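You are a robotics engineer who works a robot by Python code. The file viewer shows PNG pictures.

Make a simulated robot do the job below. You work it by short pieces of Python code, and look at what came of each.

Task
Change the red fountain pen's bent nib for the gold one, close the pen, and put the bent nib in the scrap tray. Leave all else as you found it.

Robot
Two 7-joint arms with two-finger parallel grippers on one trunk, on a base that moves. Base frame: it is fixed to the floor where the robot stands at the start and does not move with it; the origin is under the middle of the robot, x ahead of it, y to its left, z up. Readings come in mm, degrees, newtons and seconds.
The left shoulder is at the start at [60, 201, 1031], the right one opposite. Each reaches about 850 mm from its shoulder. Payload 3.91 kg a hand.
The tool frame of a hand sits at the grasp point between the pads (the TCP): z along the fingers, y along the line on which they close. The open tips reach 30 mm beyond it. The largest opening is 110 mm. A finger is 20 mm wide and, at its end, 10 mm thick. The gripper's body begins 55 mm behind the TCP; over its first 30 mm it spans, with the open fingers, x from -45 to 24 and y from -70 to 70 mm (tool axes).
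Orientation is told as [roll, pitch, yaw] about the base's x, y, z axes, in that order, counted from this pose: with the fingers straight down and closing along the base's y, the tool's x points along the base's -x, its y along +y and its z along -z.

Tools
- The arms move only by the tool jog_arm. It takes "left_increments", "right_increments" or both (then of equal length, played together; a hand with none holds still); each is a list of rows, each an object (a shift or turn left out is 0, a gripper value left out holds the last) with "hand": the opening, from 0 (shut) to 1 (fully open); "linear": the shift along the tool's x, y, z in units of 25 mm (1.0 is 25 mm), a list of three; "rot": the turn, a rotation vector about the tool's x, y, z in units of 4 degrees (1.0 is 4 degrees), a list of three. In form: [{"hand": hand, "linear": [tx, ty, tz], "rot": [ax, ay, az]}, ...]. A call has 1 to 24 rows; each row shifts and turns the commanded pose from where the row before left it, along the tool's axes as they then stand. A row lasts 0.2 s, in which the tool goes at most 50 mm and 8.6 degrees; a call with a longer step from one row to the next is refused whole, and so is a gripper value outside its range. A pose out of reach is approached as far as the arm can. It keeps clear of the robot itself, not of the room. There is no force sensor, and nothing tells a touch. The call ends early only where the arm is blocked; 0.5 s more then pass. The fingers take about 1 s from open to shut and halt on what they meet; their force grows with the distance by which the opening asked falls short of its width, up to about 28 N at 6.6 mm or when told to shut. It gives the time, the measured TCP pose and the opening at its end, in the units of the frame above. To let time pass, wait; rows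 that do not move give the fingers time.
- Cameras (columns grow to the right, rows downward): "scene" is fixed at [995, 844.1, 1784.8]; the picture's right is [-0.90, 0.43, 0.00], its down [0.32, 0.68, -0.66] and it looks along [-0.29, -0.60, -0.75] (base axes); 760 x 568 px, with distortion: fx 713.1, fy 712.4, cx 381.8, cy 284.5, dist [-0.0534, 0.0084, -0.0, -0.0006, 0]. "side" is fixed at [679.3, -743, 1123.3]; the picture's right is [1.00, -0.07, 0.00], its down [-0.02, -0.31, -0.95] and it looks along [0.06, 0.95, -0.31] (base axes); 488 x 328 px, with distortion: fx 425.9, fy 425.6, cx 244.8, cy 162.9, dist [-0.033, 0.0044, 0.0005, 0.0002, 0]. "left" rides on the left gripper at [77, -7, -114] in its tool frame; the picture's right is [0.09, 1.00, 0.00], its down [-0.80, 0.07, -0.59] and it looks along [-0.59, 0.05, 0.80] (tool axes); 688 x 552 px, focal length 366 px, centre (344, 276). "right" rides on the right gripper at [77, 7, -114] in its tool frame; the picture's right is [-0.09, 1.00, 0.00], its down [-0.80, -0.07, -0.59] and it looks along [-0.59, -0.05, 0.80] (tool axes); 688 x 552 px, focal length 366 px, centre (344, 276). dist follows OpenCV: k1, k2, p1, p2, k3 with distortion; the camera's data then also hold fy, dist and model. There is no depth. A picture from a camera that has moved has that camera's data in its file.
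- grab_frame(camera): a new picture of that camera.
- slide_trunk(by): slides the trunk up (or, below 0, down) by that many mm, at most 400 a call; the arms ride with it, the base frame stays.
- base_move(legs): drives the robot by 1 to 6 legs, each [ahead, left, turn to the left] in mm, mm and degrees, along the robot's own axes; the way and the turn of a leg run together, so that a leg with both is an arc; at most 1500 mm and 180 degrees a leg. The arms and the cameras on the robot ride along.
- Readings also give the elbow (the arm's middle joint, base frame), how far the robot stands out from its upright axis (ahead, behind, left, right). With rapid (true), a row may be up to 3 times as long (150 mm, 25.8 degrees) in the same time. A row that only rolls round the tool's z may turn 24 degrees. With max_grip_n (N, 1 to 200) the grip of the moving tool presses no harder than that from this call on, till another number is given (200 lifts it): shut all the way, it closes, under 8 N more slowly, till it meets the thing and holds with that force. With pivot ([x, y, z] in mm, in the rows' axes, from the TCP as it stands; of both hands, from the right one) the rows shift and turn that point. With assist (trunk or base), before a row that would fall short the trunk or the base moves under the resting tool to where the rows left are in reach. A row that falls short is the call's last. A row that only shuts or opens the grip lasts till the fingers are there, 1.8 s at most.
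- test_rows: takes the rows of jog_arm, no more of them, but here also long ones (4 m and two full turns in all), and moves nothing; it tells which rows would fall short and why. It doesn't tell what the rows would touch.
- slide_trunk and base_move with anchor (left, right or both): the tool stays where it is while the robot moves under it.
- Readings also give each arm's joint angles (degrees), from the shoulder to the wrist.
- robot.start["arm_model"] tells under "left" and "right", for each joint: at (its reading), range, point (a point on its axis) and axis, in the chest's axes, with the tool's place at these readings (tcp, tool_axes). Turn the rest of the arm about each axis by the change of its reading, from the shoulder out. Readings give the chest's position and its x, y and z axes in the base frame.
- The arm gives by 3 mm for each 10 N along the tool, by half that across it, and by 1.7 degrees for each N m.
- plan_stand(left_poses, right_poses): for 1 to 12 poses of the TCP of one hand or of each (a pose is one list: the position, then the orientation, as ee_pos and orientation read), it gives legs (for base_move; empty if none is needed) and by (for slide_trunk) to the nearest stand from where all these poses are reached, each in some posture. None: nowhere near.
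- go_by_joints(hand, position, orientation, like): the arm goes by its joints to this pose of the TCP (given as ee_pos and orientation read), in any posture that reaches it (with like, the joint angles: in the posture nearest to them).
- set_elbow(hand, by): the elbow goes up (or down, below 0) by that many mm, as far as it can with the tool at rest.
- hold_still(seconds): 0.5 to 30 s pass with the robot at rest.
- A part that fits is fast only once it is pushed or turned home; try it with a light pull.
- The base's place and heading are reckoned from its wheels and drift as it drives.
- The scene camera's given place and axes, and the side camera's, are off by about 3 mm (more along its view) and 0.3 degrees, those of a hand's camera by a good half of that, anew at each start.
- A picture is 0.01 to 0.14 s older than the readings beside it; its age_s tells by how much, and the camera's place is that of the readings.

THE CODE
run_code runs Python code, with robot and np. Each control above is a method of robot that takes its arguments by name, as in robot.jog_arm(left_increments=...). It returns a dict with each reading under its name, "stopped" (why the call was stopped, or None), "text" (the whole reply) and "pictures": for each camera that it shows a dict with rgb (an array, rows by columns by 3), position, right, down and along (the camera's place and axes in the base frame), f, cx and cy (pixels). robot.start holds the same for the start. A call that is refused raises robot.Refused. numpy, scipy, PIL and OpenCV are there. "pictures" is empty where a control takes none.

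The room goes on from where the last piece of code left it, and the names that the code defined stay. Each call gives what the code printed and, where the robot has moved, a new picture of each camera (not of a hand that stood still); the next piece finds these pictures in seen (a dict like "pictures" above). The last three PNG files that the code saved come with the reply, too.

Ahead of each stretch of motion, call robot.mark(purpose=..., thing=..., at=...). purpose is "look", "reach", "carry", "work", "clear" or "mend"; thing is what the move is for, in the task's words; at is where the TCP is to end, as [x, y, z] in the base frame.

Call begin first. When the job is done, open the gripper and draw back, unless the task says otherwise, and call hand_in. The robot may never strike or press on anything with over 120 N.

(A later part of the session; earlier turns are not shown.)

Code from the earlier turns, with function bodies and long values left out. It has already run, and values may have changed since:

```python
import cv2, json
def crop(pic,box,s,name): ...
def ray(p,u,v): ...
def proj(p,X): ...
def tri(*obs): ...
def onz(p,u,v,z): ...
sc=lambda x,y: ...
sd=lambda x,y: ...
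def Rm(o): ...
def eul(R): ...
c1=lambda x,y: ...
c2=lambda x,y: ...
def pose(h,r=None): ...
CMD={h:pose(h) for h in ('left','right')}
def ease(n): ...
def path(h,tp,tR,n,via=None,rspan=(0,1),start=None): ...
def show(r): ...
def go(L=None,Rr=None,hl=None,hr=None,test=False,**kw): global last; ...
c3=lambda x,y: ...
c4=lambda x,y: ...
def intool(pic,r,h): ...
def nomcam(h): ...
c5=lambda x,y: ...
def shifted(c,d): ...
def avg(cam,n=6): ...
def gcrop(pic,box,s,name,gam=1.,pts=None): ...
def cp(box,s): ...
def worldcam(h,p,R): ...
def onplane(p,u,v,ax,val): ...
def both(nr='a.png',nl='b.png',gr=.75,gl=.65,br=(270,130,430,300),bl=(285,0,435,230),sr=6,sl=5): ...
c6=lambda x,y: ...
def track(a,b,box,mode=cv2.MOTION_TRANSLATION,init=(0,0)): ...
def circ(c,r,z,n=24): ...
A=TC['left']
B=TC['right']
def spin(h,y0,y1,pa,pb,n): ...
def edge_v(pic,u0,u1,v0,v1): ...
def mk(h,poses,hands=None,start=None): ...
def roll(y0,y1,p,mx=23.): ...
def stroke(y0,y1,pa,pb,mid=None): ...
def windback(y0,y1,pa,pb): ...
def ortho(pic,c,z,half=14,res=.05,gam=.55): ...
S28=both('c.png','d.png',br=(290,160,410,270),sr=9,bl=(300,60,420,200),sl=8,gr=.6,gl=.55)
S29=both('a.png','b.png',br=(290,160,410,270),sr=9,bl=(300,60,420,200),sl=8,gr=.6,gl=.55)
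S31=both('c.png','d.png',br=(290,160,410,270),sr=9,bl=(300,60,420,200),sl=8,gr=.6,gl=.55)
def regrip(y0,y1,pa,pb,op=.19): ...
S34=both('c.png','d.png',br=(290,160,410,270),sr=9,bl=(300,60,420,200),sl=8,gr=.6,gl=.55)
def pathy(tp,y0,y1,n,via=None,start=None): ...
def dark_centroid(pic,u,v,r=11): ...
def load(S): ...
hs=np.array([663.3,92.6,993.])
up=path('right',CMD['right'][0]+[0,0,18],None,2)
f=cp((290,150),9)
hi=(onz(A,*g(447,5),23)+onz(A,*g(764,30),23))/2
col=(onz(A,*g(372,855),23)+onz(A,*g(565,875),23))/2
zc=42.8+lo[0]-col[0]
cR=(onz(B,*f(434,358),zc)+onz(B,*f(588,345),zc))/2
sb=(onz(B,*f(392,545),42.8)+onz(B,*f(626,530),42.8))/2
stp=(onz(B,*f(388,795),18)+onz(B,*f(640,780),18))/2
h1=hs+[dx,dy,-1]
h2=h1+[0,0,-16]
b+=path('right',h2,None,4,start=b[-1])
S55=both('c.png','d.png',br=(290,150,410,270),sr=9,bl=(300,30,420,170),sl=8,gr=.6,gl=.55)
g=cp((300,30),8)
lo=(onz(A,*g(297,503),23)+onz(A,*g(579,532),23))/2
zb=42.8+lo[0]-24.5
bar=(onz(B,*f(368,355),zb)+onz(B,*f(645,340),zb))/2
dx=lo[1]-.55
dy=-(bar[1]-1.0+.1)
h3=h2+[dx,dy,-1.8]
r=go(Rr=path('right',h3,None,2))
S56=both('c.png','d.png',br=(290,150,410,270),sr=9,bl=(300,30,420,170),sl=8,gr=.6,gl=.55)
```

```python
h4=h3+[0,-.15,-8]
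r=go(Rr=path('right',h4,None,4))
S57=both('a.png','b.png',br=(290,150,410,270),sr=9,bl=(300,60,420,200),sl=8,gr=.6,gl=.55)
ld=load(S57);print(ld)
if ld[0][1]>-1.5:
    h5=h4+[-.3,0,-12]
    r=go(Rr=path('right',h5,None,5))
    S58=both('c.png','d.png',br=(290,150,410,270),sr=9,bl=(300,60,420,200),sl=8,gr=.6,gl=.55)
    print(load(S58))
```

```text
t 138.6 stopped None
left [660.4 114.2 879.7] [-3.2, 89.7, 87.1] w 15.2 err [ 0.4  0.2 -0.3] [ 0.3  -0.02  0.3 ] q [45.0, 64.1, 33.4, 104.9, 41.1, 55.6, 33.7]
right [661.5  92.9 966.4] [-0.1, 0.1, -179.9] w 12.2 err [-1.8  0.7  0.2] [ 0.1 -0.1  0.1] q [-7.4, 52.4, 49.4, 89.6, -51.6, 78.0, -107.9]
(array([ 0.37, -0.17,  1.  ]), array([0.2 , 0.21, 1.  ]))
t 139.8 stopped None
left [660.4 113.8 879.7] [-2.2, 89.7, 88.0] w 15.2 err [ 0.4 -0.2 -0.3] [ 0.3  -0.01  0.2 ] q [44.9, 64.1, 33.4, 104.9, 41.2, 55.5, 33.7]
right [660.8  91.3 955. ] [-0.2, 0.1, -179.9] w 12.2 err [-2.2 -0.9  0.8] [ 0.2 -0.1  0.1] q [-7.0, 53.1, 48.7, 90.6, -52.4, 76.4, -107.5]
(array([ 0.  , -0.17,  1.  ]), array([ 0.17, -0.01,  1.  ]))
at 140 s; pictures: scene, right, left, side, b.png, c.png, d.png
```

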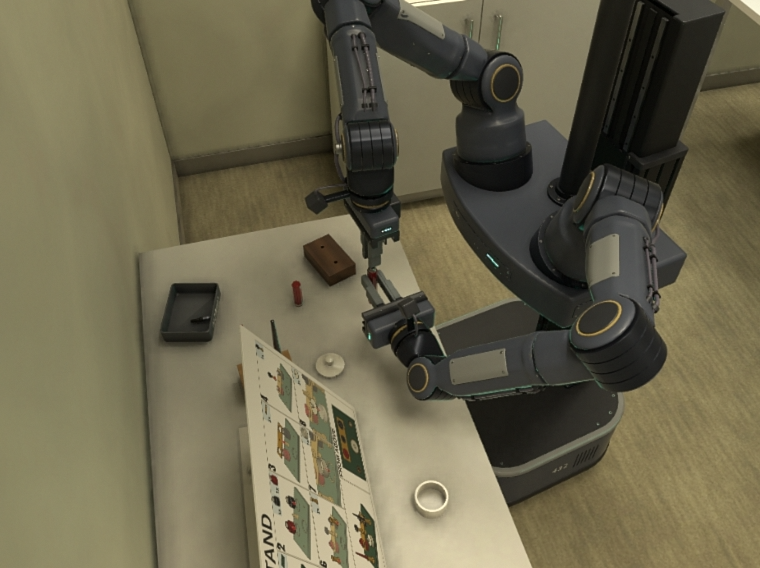

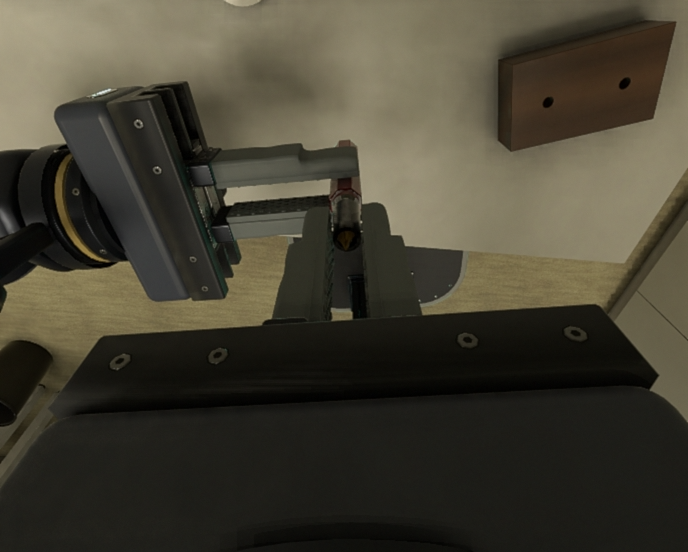

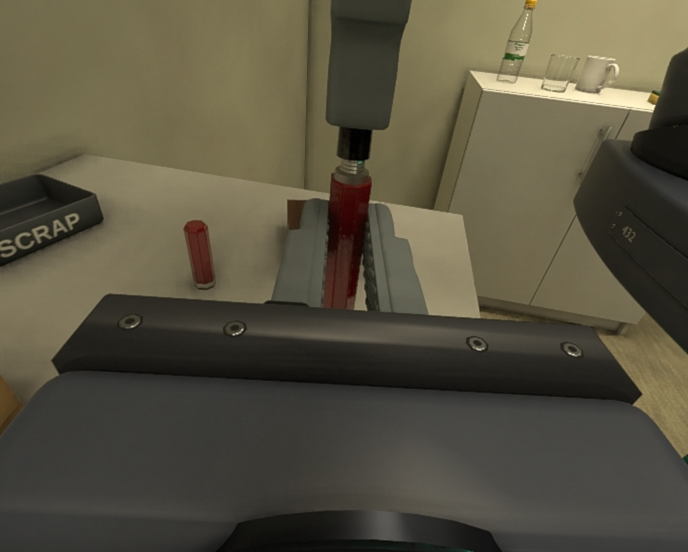

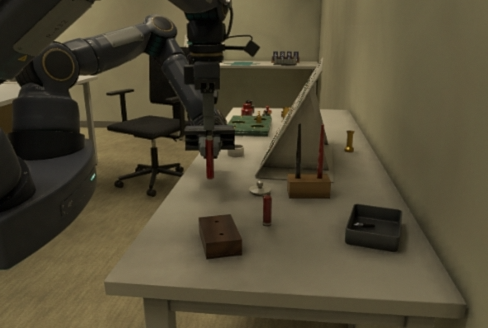

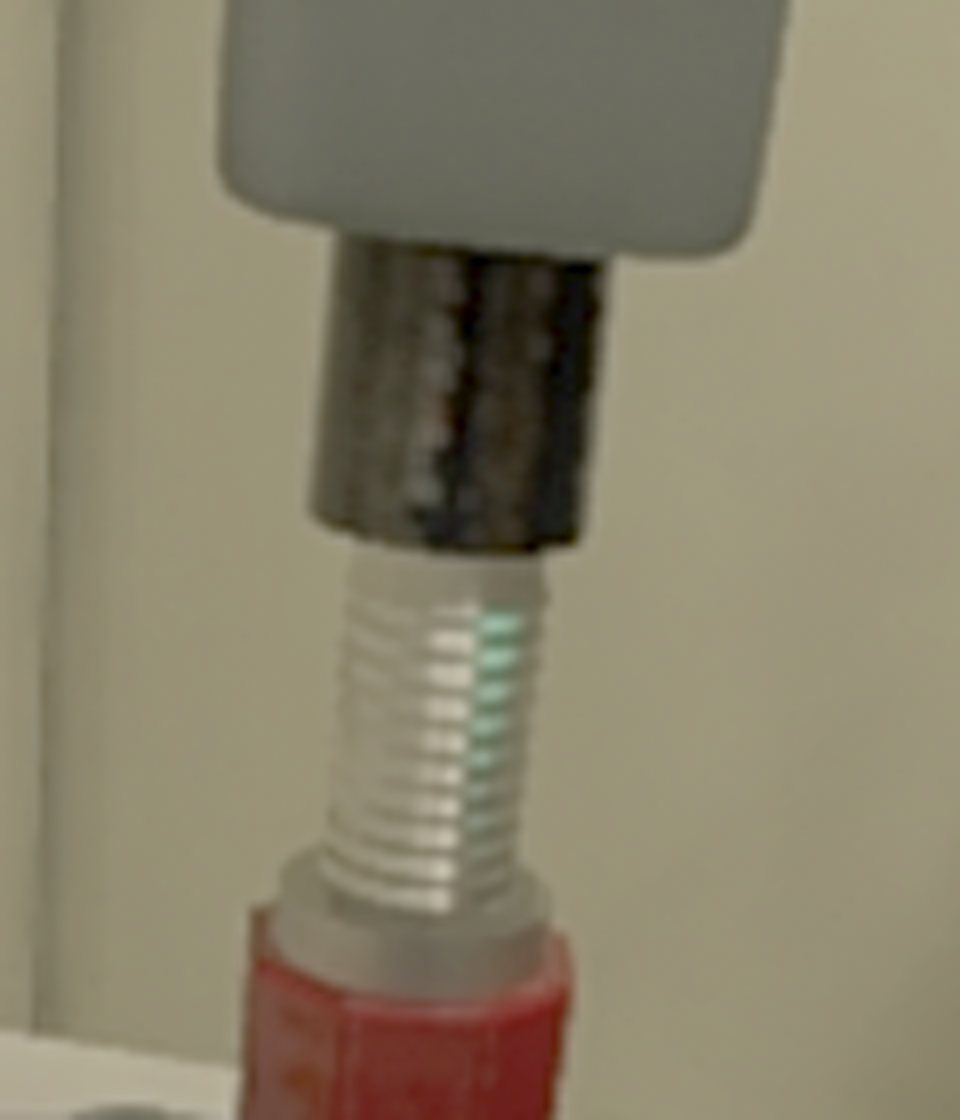

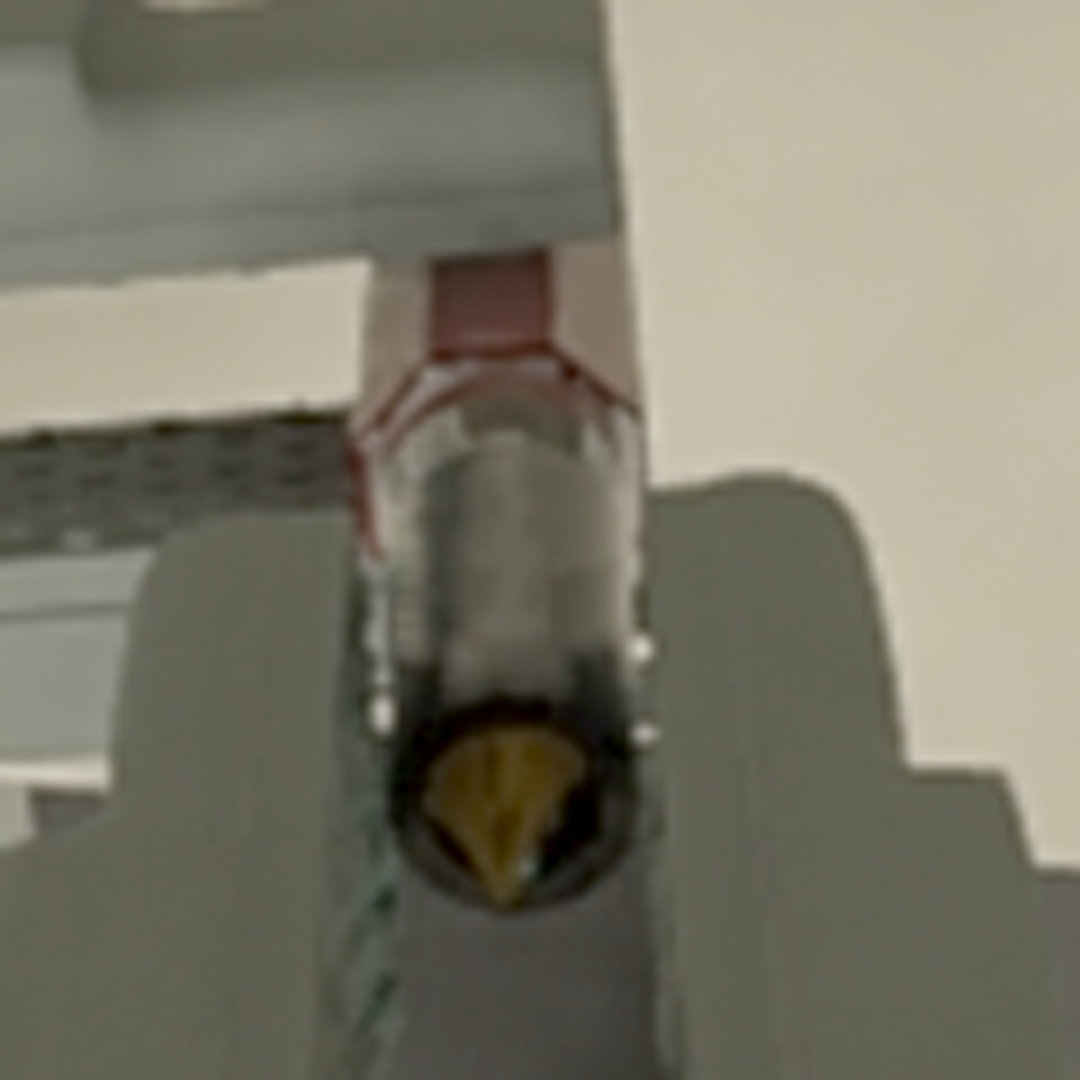

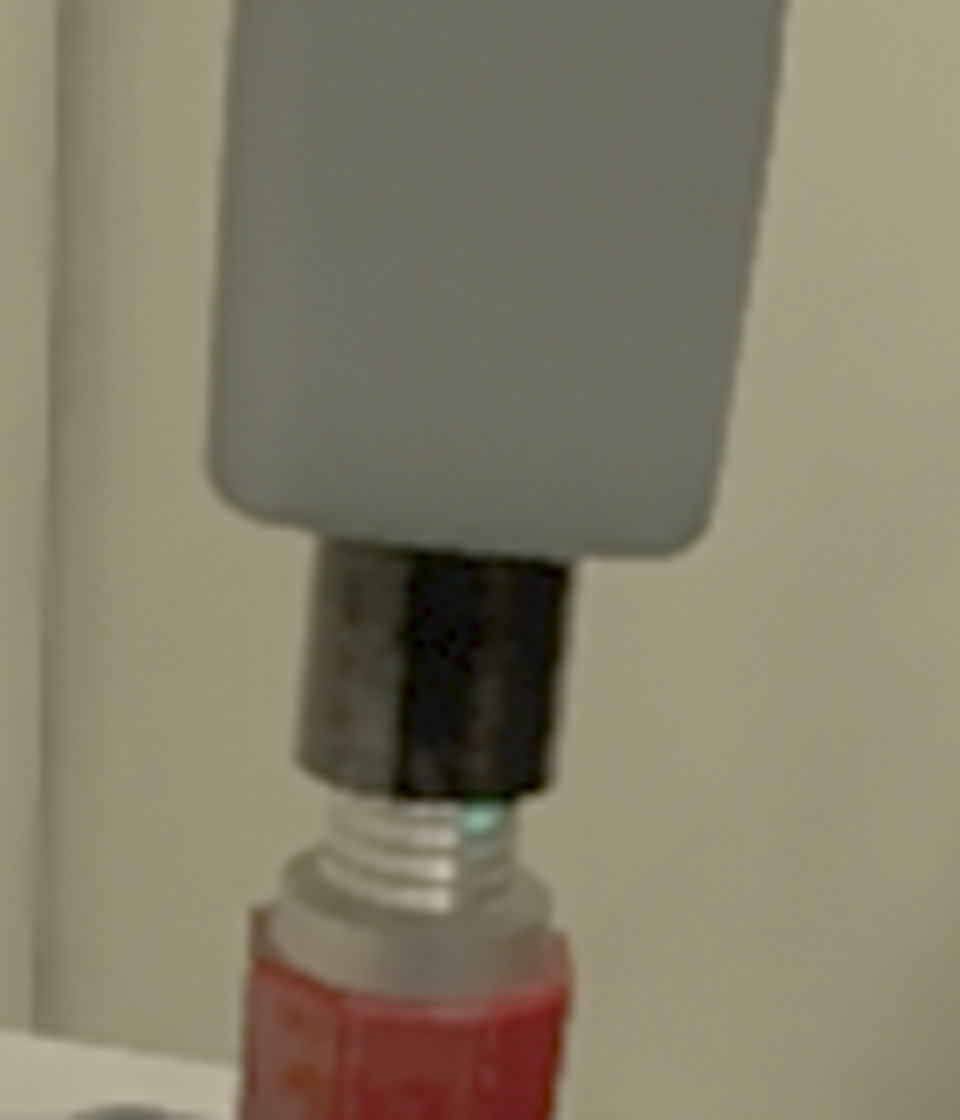

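```python
g=cp((300,60),8)
def gap(S):
    a=S['left']['rgb'].astype(float).mean(2)[150:184,354:357].mean(1)
    i=np.argmax((a>45)&(np.arange(len(a))>2));v=150+i-1+(45-a[i-1])/(a[i]-a[i-1])
    return round(float(v),2),float(onz(A,355,v,16.9)[0])
print('gap refs tight',gap(S29),'1 turn',gap(S31),'2 turns',gap(S34),'now',gap(S58))
robot.mark(purpose='work',thing='grip section of the pen',at=list(h5+[0,0,-5]))
h6=h5+[.2,.3,-3.3]
r=go(Rr=spin('right',180,236,h5,h6,9))
S59=both('a.png','b.png',br=(290,150,410,270),sr=9,bl=(300,60,420,200),sl=8,gr=.6,gl=.55)
print(load(S59),gap(S59))
```

```text
gap refs tight (148.96, 36.9) 1 turn (172.55, 28.4) 2 turns (168.06, 30.1) now (160.19, 32.9)
t 142.1 stopped None
left [660.5 114.1 879.7] [8.8, 89.5, 99.2] w 15.2 err [ 0.5  0.1 -0.3] [0.49 0.08 0.4 ] q [45.0, 64.0, 33.4, 105.1, 41.3, 55.2, 33.7]
right [661.8  92.5 952.3] [-0.2, -0.2, -123.8] w 12.0 err [-1.4 -0.   1.4] [-0.05  0.28  0.2 ] q [-2.7, 58.7, 58.0, 90.2, -59.4, 82.4, -159.9]
(array([ 1.52, -2.69,  0.99]), array([ 2.71, -1.37,  0.99])) (164.2, 31.5)
at 142 s; pictures: scene, right, left, side, a.png, b.png
```

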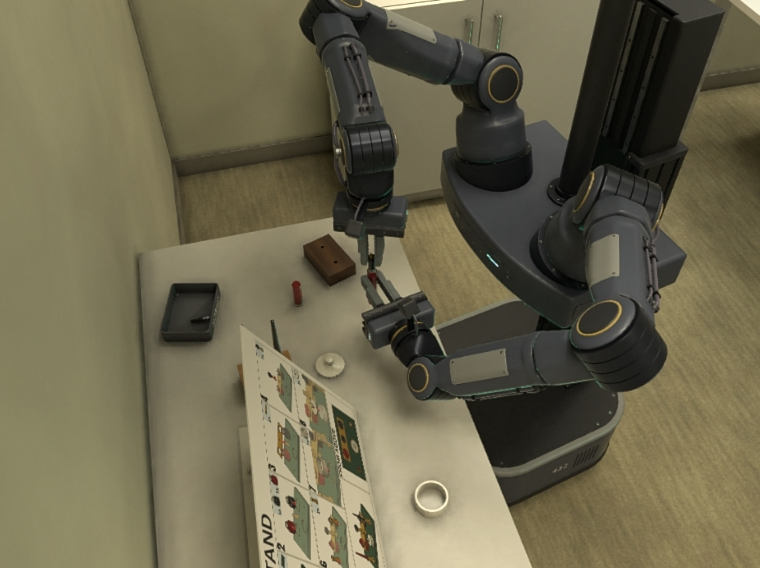

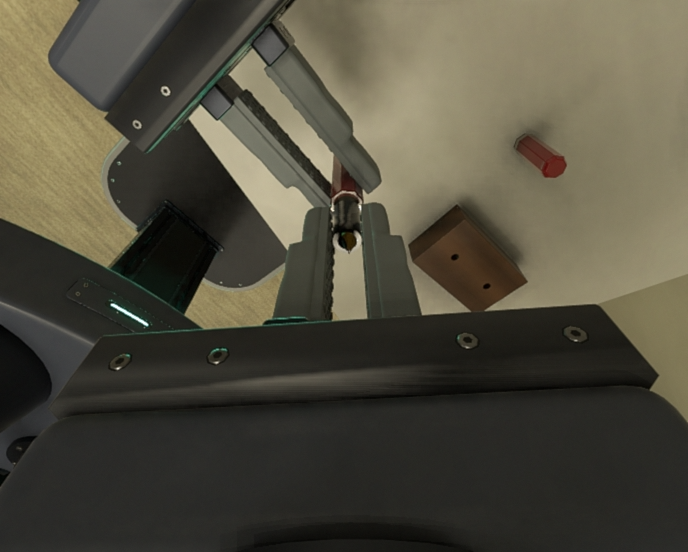

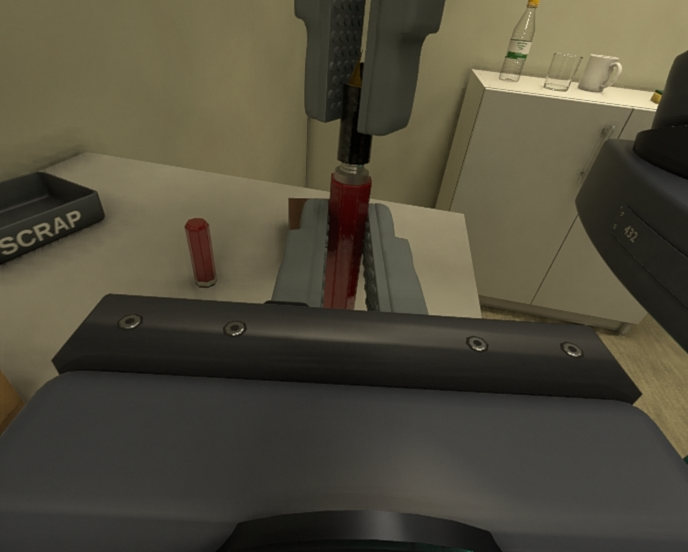

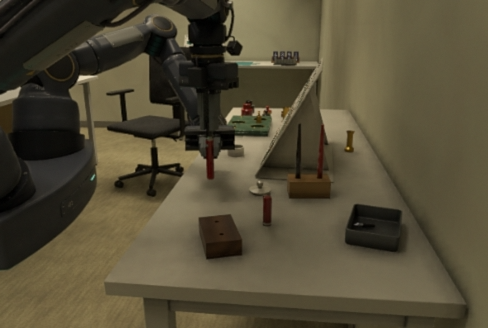

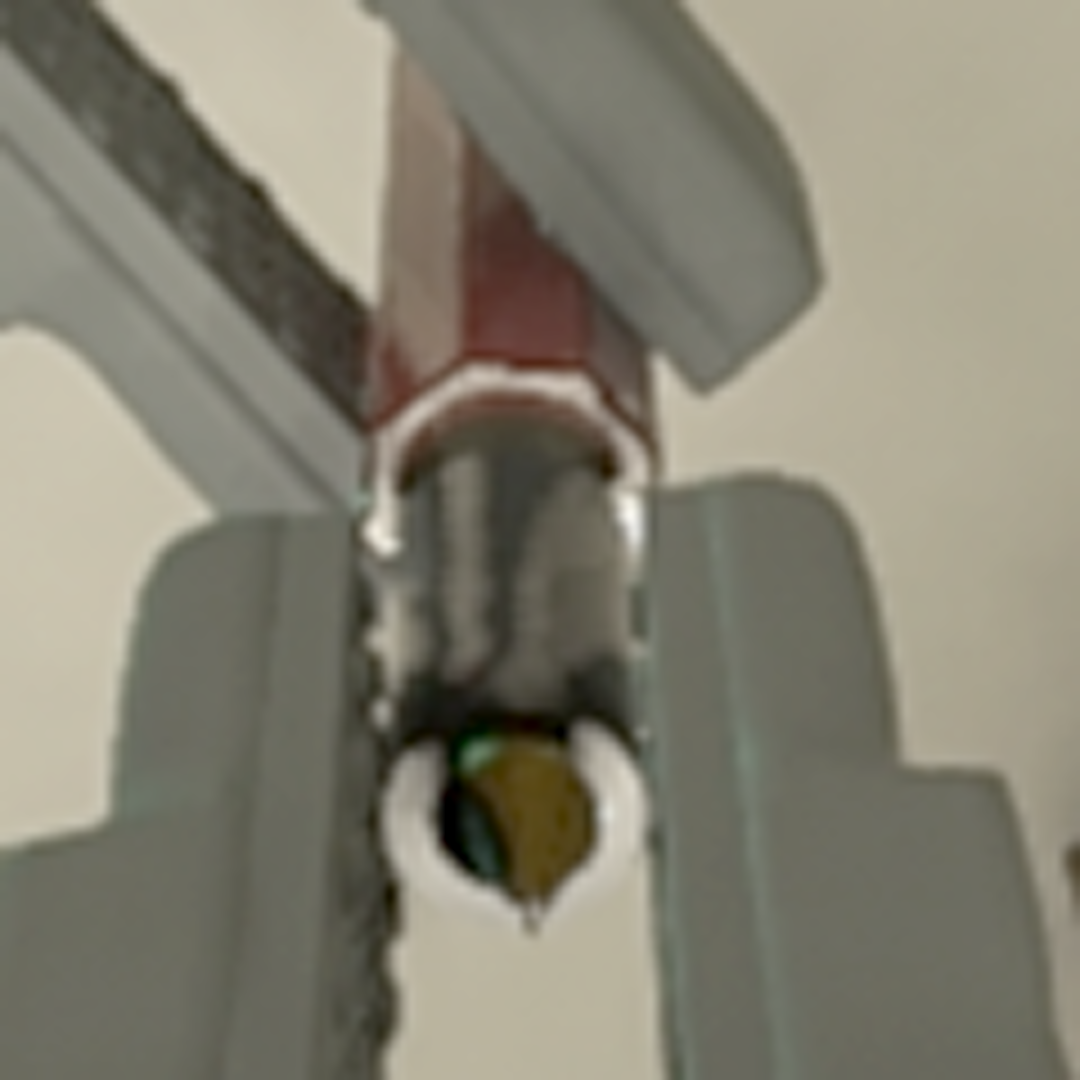

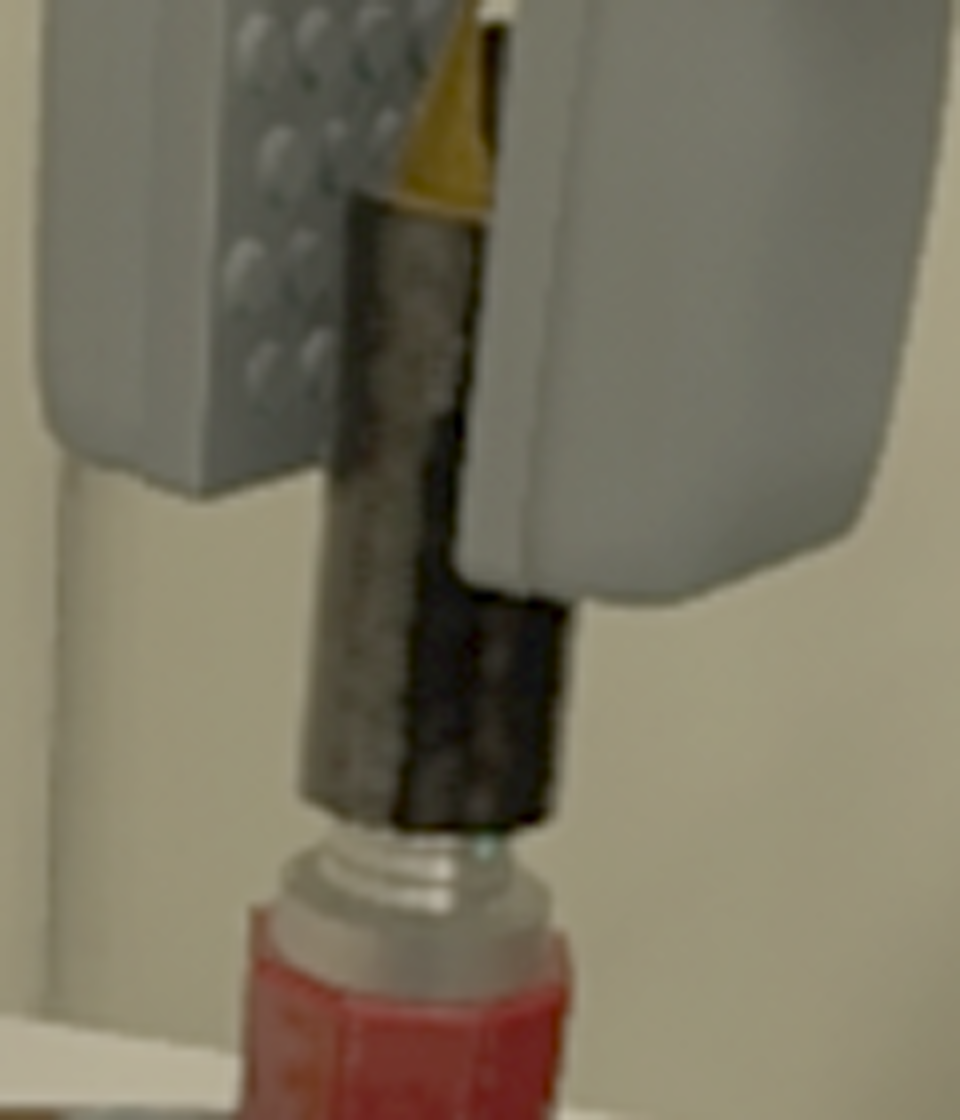

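```python
import inspect
pa=np.array([663.2,92.4,950.9]);pb=np.array([663.2,92.4,949.4])
robot.mark(purpose="work",thing="grip section of the red pen",at=list(map(float,pb)))
r=go(Rr=stroke(236,-120,pa,pb,mid=60))
S60=both(br=(250,120,450,320),bl=(300,60,420,200),sr=4,sl=8)
print(gap(S60),load(S60))
```

```text
t 146.1 stopped None
left [660.3 113.8 879.5] [-3.1, 89.6, 86.6] w 15.2 err [ 0.3 -0.2 -0.5] [ 0.4  -0.02 -0.3 ] q [44.6, 64.1, 33.3, 104.6, 40.9, 55.8, 34.1]
right [660.5  92.5 951.7] [-0.2, 0.1, -119.5] w 11.9 err [-2.7  0.1  2.3] [0.19 0.12 0.5 ] q [-48.5, 43.9, -15.8, 90.6, -5.8, 58.6, 158.9]
(168.1, 30.0) (array([-2.71, -0.54,  1.  ]), array([-2.26, -1.38,  0.99]))
at 146 s; pictures: scene, right, left, side, a.png, b.png
```

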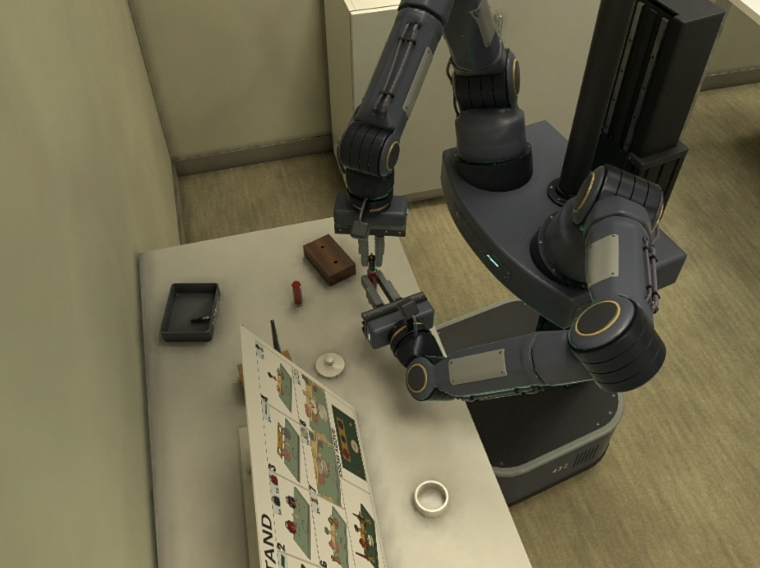

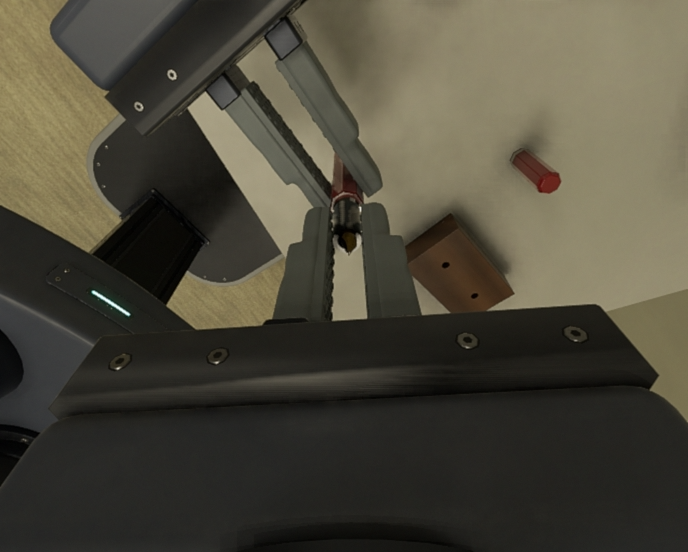

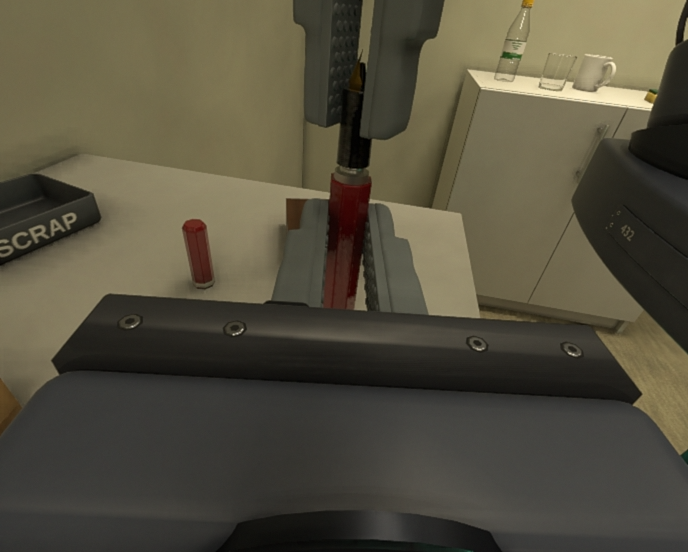

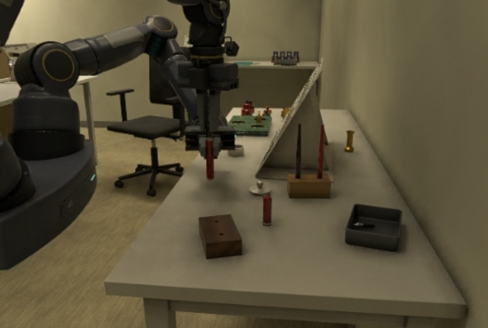

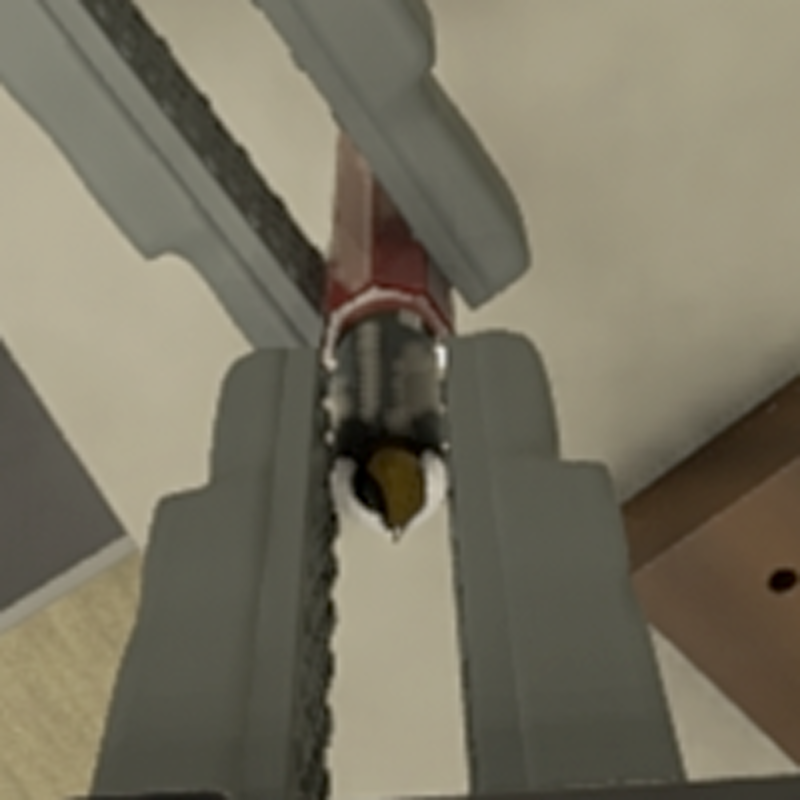

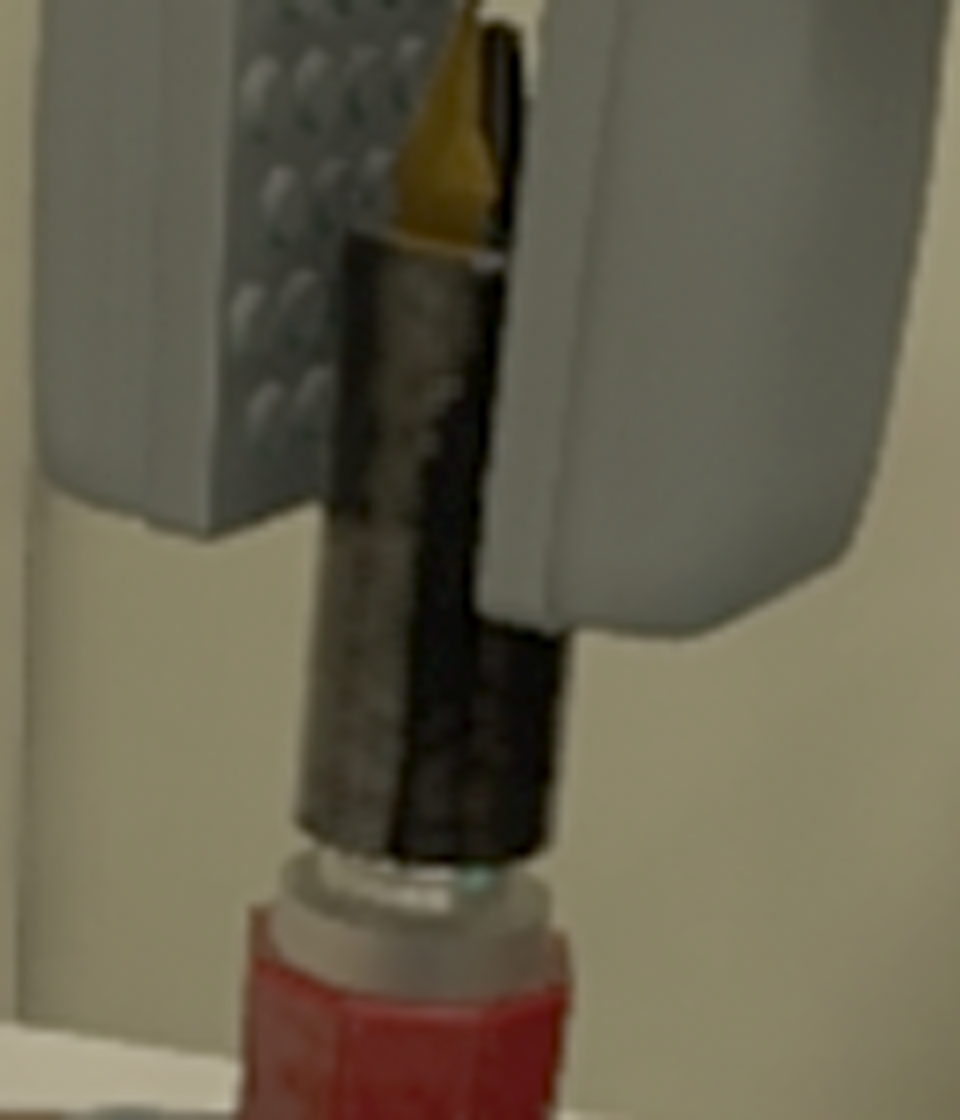

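```python
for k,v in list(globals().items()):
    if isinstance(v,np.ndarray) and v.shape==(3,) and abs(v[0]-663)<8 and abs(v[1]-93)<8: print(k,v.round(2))
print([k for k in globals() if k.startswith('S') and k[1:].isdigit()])
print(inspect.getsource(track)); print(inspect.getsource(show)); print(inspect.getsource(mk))
for k in ['S28','S29','S30','S31','S32','S33','S34','S35','S36','S37','S38','S59','S60']:
    if k in globals():
        S=globals()[k]
        try: print(k,gap(S),[x.round(1) for x in load(S)], S['right']['position'].round(1) if 'right' in S else None)
        except Exception as e: print(k,e)
```

```text
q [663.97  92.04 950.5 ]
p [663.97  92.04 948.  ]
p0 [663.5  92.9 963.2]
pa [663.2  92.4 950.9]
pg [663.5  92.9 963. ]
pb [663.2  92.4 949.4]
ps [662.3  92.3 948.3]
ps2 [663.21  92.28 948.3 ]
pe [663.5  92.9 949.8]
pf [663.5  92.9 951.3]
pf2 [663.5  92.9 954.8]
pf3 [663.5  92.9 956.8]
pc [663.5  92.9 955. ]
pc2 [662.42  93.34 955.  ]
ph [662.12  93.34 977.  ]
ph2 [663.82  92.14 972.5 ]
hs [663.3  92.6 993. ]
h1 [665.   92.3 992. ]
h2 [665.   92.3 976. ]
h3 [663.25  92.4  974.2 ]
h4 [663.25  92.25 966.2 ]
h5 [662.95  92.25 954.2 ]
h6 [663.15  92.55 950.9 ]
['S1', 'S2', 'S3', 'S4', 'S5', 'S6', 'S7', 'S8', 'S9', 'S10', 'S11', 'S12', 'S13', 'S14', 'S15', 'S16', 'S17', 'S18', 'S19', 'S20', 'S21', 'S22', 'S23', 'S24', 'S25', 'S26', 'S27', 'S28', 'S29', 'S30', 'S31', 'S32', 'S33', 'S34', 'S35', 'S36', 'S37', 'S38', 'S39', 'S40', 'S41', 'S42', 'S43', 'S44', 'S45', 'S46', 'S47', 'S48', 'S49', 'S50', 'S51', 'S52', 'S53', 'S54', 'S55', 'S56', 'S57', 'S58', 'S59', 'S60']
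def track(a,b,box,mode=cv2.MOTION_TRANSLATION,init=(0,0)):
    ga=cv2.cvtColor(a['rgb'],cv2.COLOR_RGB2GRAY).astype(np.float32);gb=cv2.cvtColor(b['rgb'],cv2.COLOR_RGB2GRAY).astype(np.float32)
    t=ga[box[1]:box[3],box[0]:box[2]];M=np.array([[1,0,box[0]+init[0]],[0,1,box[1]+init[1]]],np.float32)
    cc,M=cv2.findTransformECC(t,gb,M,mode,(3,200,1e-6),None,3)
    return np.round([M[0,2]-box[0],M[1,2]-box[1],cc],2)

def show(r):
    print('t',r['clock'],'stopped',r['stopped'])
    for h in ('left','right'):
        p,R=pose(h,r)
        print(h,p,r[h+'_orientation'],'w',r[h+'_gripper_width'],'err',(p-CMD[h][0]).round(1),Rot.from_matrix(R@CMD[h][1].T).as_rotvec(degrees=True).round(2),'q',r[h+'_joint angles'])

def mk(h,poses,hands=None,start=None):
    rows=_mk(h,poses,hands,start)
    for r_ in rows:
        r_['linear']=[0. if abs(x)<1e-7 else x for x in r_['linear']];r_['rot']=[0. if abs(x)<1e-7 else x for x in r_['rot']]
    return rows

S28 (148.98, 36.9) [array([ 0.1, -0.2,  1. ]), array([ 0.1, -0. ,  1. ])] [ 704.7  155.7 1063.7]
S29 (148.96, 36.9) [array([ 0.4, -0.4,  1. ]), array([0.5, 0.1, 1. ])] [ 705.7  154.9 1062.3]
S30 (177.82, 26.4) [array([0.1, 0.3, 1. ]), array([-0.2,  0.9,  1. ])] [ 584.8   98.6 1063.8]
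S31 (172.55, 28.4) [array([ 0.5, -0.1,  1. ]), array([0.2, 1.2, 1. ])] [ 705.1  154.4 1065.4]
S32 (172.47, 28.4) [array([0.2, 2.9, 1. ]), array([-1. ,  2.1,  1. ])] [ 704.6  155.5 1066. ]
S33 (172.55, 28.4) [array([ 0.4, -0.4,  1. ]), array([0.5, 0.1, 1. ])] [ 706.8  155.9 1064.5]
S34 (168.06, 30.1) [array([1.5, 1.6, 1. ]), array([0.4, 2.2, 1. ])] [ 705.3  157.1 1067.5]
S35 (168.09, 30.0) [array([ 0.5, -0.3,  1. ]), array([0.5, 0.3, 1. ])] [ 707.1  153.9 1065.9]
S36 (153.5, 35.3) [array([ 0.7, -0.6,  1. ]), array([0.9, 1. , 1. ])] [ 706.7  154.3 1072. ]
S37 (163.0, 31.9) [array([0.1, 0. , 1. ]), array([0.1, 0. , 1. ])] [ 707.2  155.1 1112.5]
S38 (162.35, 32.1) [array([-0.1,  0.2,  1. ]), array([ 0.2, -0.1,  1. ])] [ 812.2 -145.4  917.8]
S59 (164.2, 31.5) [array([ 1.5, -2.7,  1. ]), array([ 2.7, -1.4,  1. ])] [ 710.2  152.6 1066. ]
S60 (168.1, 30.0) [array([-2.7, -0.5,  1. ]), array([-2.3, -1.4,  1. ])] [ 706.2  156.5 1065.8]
at 146 s; pictures: none, as the robot has not moved
```

```python
pa=np.array([662.9,92.4,949.4]);pb=np.array([664.4,92.4,947.9])
robot.mark(purpose="work",thing="grip section of the red pen",at=list(map(float,pb)))
r=regrip(-120,240,CMD['right'][0].copy(),pa)
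Sx={'left':avg('left',2)};print(gap(Sx),load(Sx))
r=go(Rr=stroke(240,-122,pa,pb,mid=60))
S61=both(br=(250,120,450,320),bl=(300,60,420,200),sr=4,sl=8)
print(gap(S61),load(S61))
```

```text
t 151.1 stopped None
left [660.8 114.5 880.1] [144.0, 89.8, -126.1] w 15.2 err [0.8 0.5 0.1] [-0.16  0.12 -0.1 ] q [44.8, 64.1, 33.4, 104.6, 41.0, 56.1, 34.1]
right [660.9  92.3 949.2] [0.0, 0.0, -119.6] w 12.0 err [-2.  -0.1 -0.2] [0.  0.  0.4] q [-2.4, 59.0, 58.2, 90.6, -60.1, 82.2, -163.5]
(168.09, 30.0) (array([-1.08,  0.73,  1.  ]), array([-2.58,  2.1 ,  0.99]))
t 155.3 stopped None
left [661.7 114.7 880.4] [134.2, 90.0, -135.7] w 15.2 err [1.7 0.7 0.4] [0.  0.  0.1] q [44.8, 64.2, 33.4, 104.5, 41.1, 56.0, 34.1]
right [662.   92.7 947.8] [-0.1, -0.1, -122.1] w 11.9 err [-2.4  0.3 -0.1] [-0.03  0.14 -0.1 ] q [-47.9, 44.2, -14.9, 90.5, -6.8, 58.5, 162.5]
(172.46, 28.4) (array([-0.37,  1.14,  1.  ]), array([-2.02,  2.44,  0.99]))
at 155 s; pictures: scene, right, left, side, a.png, b.png
```

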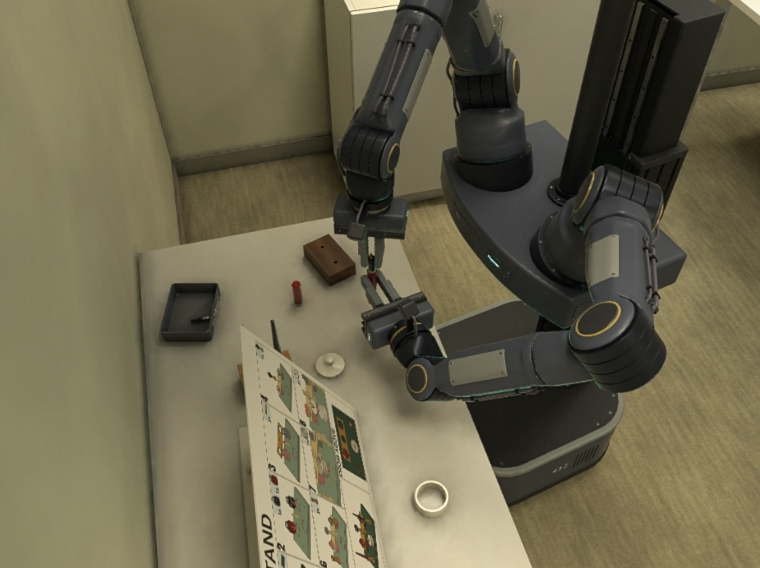

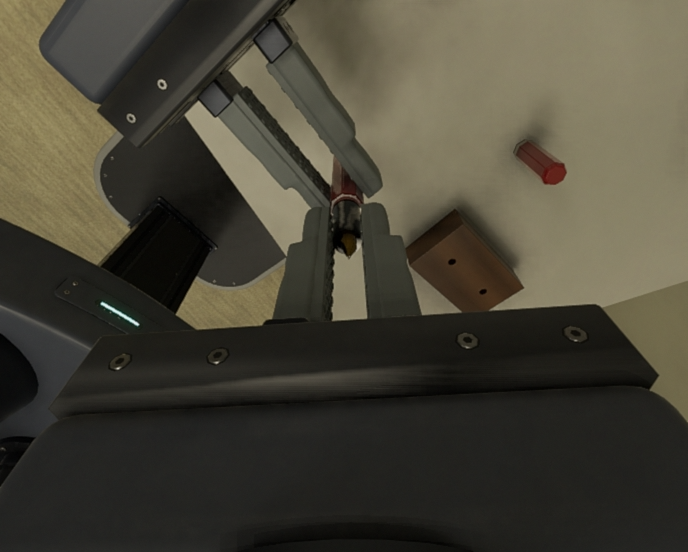

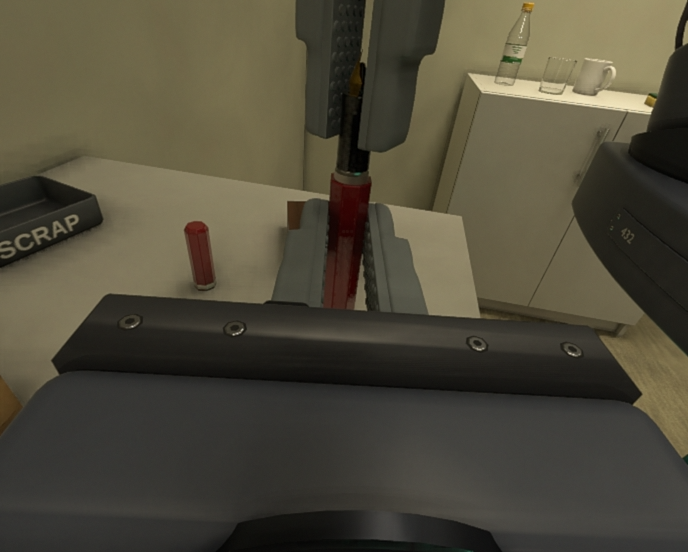

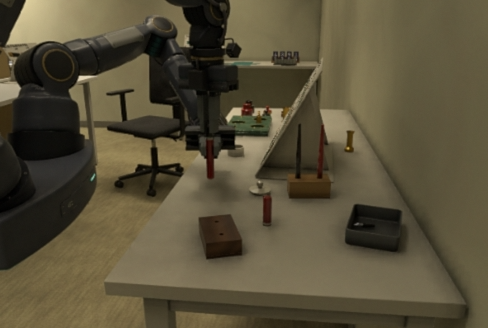

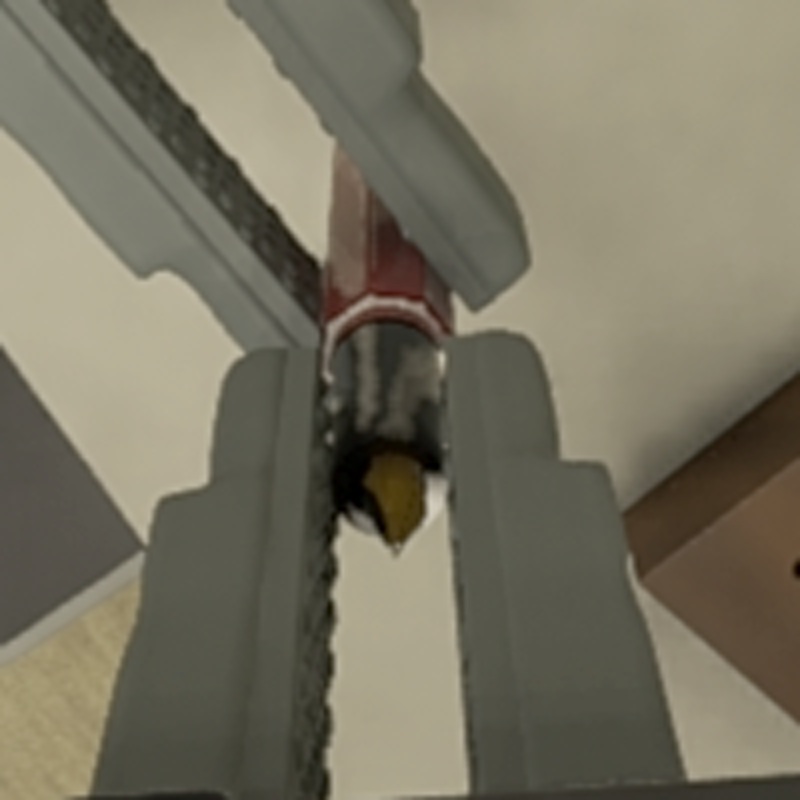

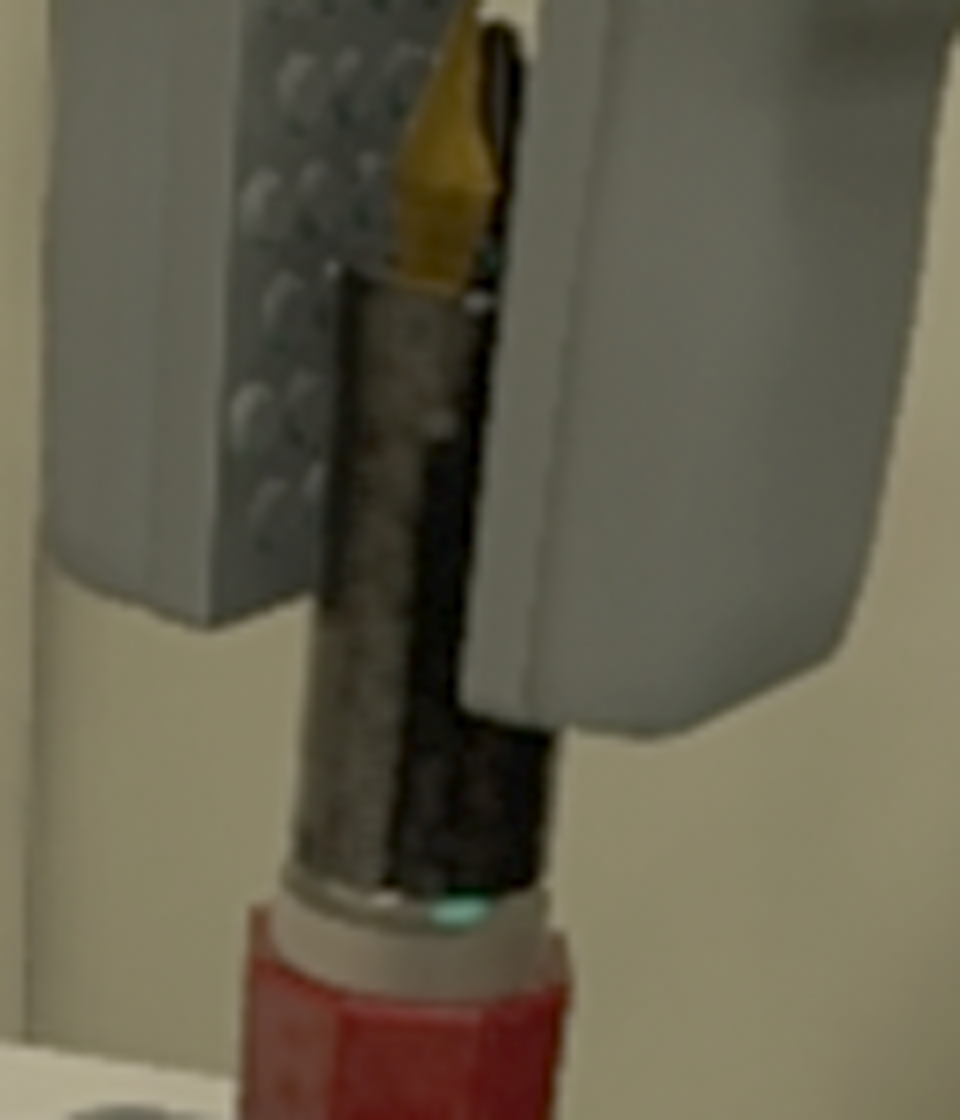

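```python
pa=np.array([663.3,92.2,948.2]);pb=np.array([664.0,92.2,946.7])
robot.mark(purpose="work",thing="grip section of the red pen",at=list(map(float,pb)))
r=regrip(-122,245,CMD['right'][0].copy(),pa)
Sx={'left':avg('left',2)};print(gap(Sx),load(Sx))
r=go(Rr=stroke(245,-128,pa,pb,mid=60))
S62=both(br=(250,120,450,320),bl=(300,60,420,200),sr=4,sl=8)
print(gap(S62),load(S62))
from PIL import Image
def sbs(Ss,cam,box,s,name,g=.65):
    ims=[]
    for S in Ss:
        a=S[cam]['rgb'][box[1]:box[3],box[0]:box[2]].astype(float)
        a=(255*(a/255)**g).clip(0,255).astype(np.uint8)
        ims.append(cv2.resize(a,None,fx=s,fy=s,interpolation=cv2.INTER_CUBIC))
    Image.fromarray(np.hstack(ims)).save(name)
sbs([S28,S29,S61,S62],'left',(325,140,380,195),7,'c.png')
```

```text
t 160.3 stopped None
left [660.5 114.2 880. ] [-77.0, 89.8, 12.8] w 15.2 err [0.5 0.2 0. ] [ 0.04 -0.19 -0.2 ] q [44.8, 64.2, 33.4, 104.6, 40.9, 56.0, 33.9]
right [661.6  91.4 949.4] [-0.2, 0.0, -114.9] w 12.0 err [-1.7 -0.8  1.2] [0.08 0.18 0.1 ] q [-1.7, 60.0, 59.5, 90.8, -61.2, 82.9, -167.7]
(172.6, 28.4) (array([-1.39,  1.55,  1.  ]), array([-2.69,  0.94,  1.  ]))
t 164.5 stopped None
left [660.8 114.5 880.2] [119.4, 89.9, -151.0] w 15.2 err [0.8 0.5 0.2] [-0.05  0.09 -0.4 ] q [44.6, 64.2, 33.3, 104.3, 40.9, 56.3, 34.3]
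right [660.4  92.3 947. ] [-0.1, -0.2, -127.6] w 12.0 err [-3.6  0.1  0.3] [-0.1  0.2  0.4] q [-51.1, 45.0, -19.7, 90.7, -2.8, 58.1, 164.9]
(176.92, 26.7) (array([-3.04,  1.34,  1.  ]), array([-4.58,  2.41,  0.99]))
at 165 s; pictures: scene, right, left, side, a.png, b.png, c.png
```

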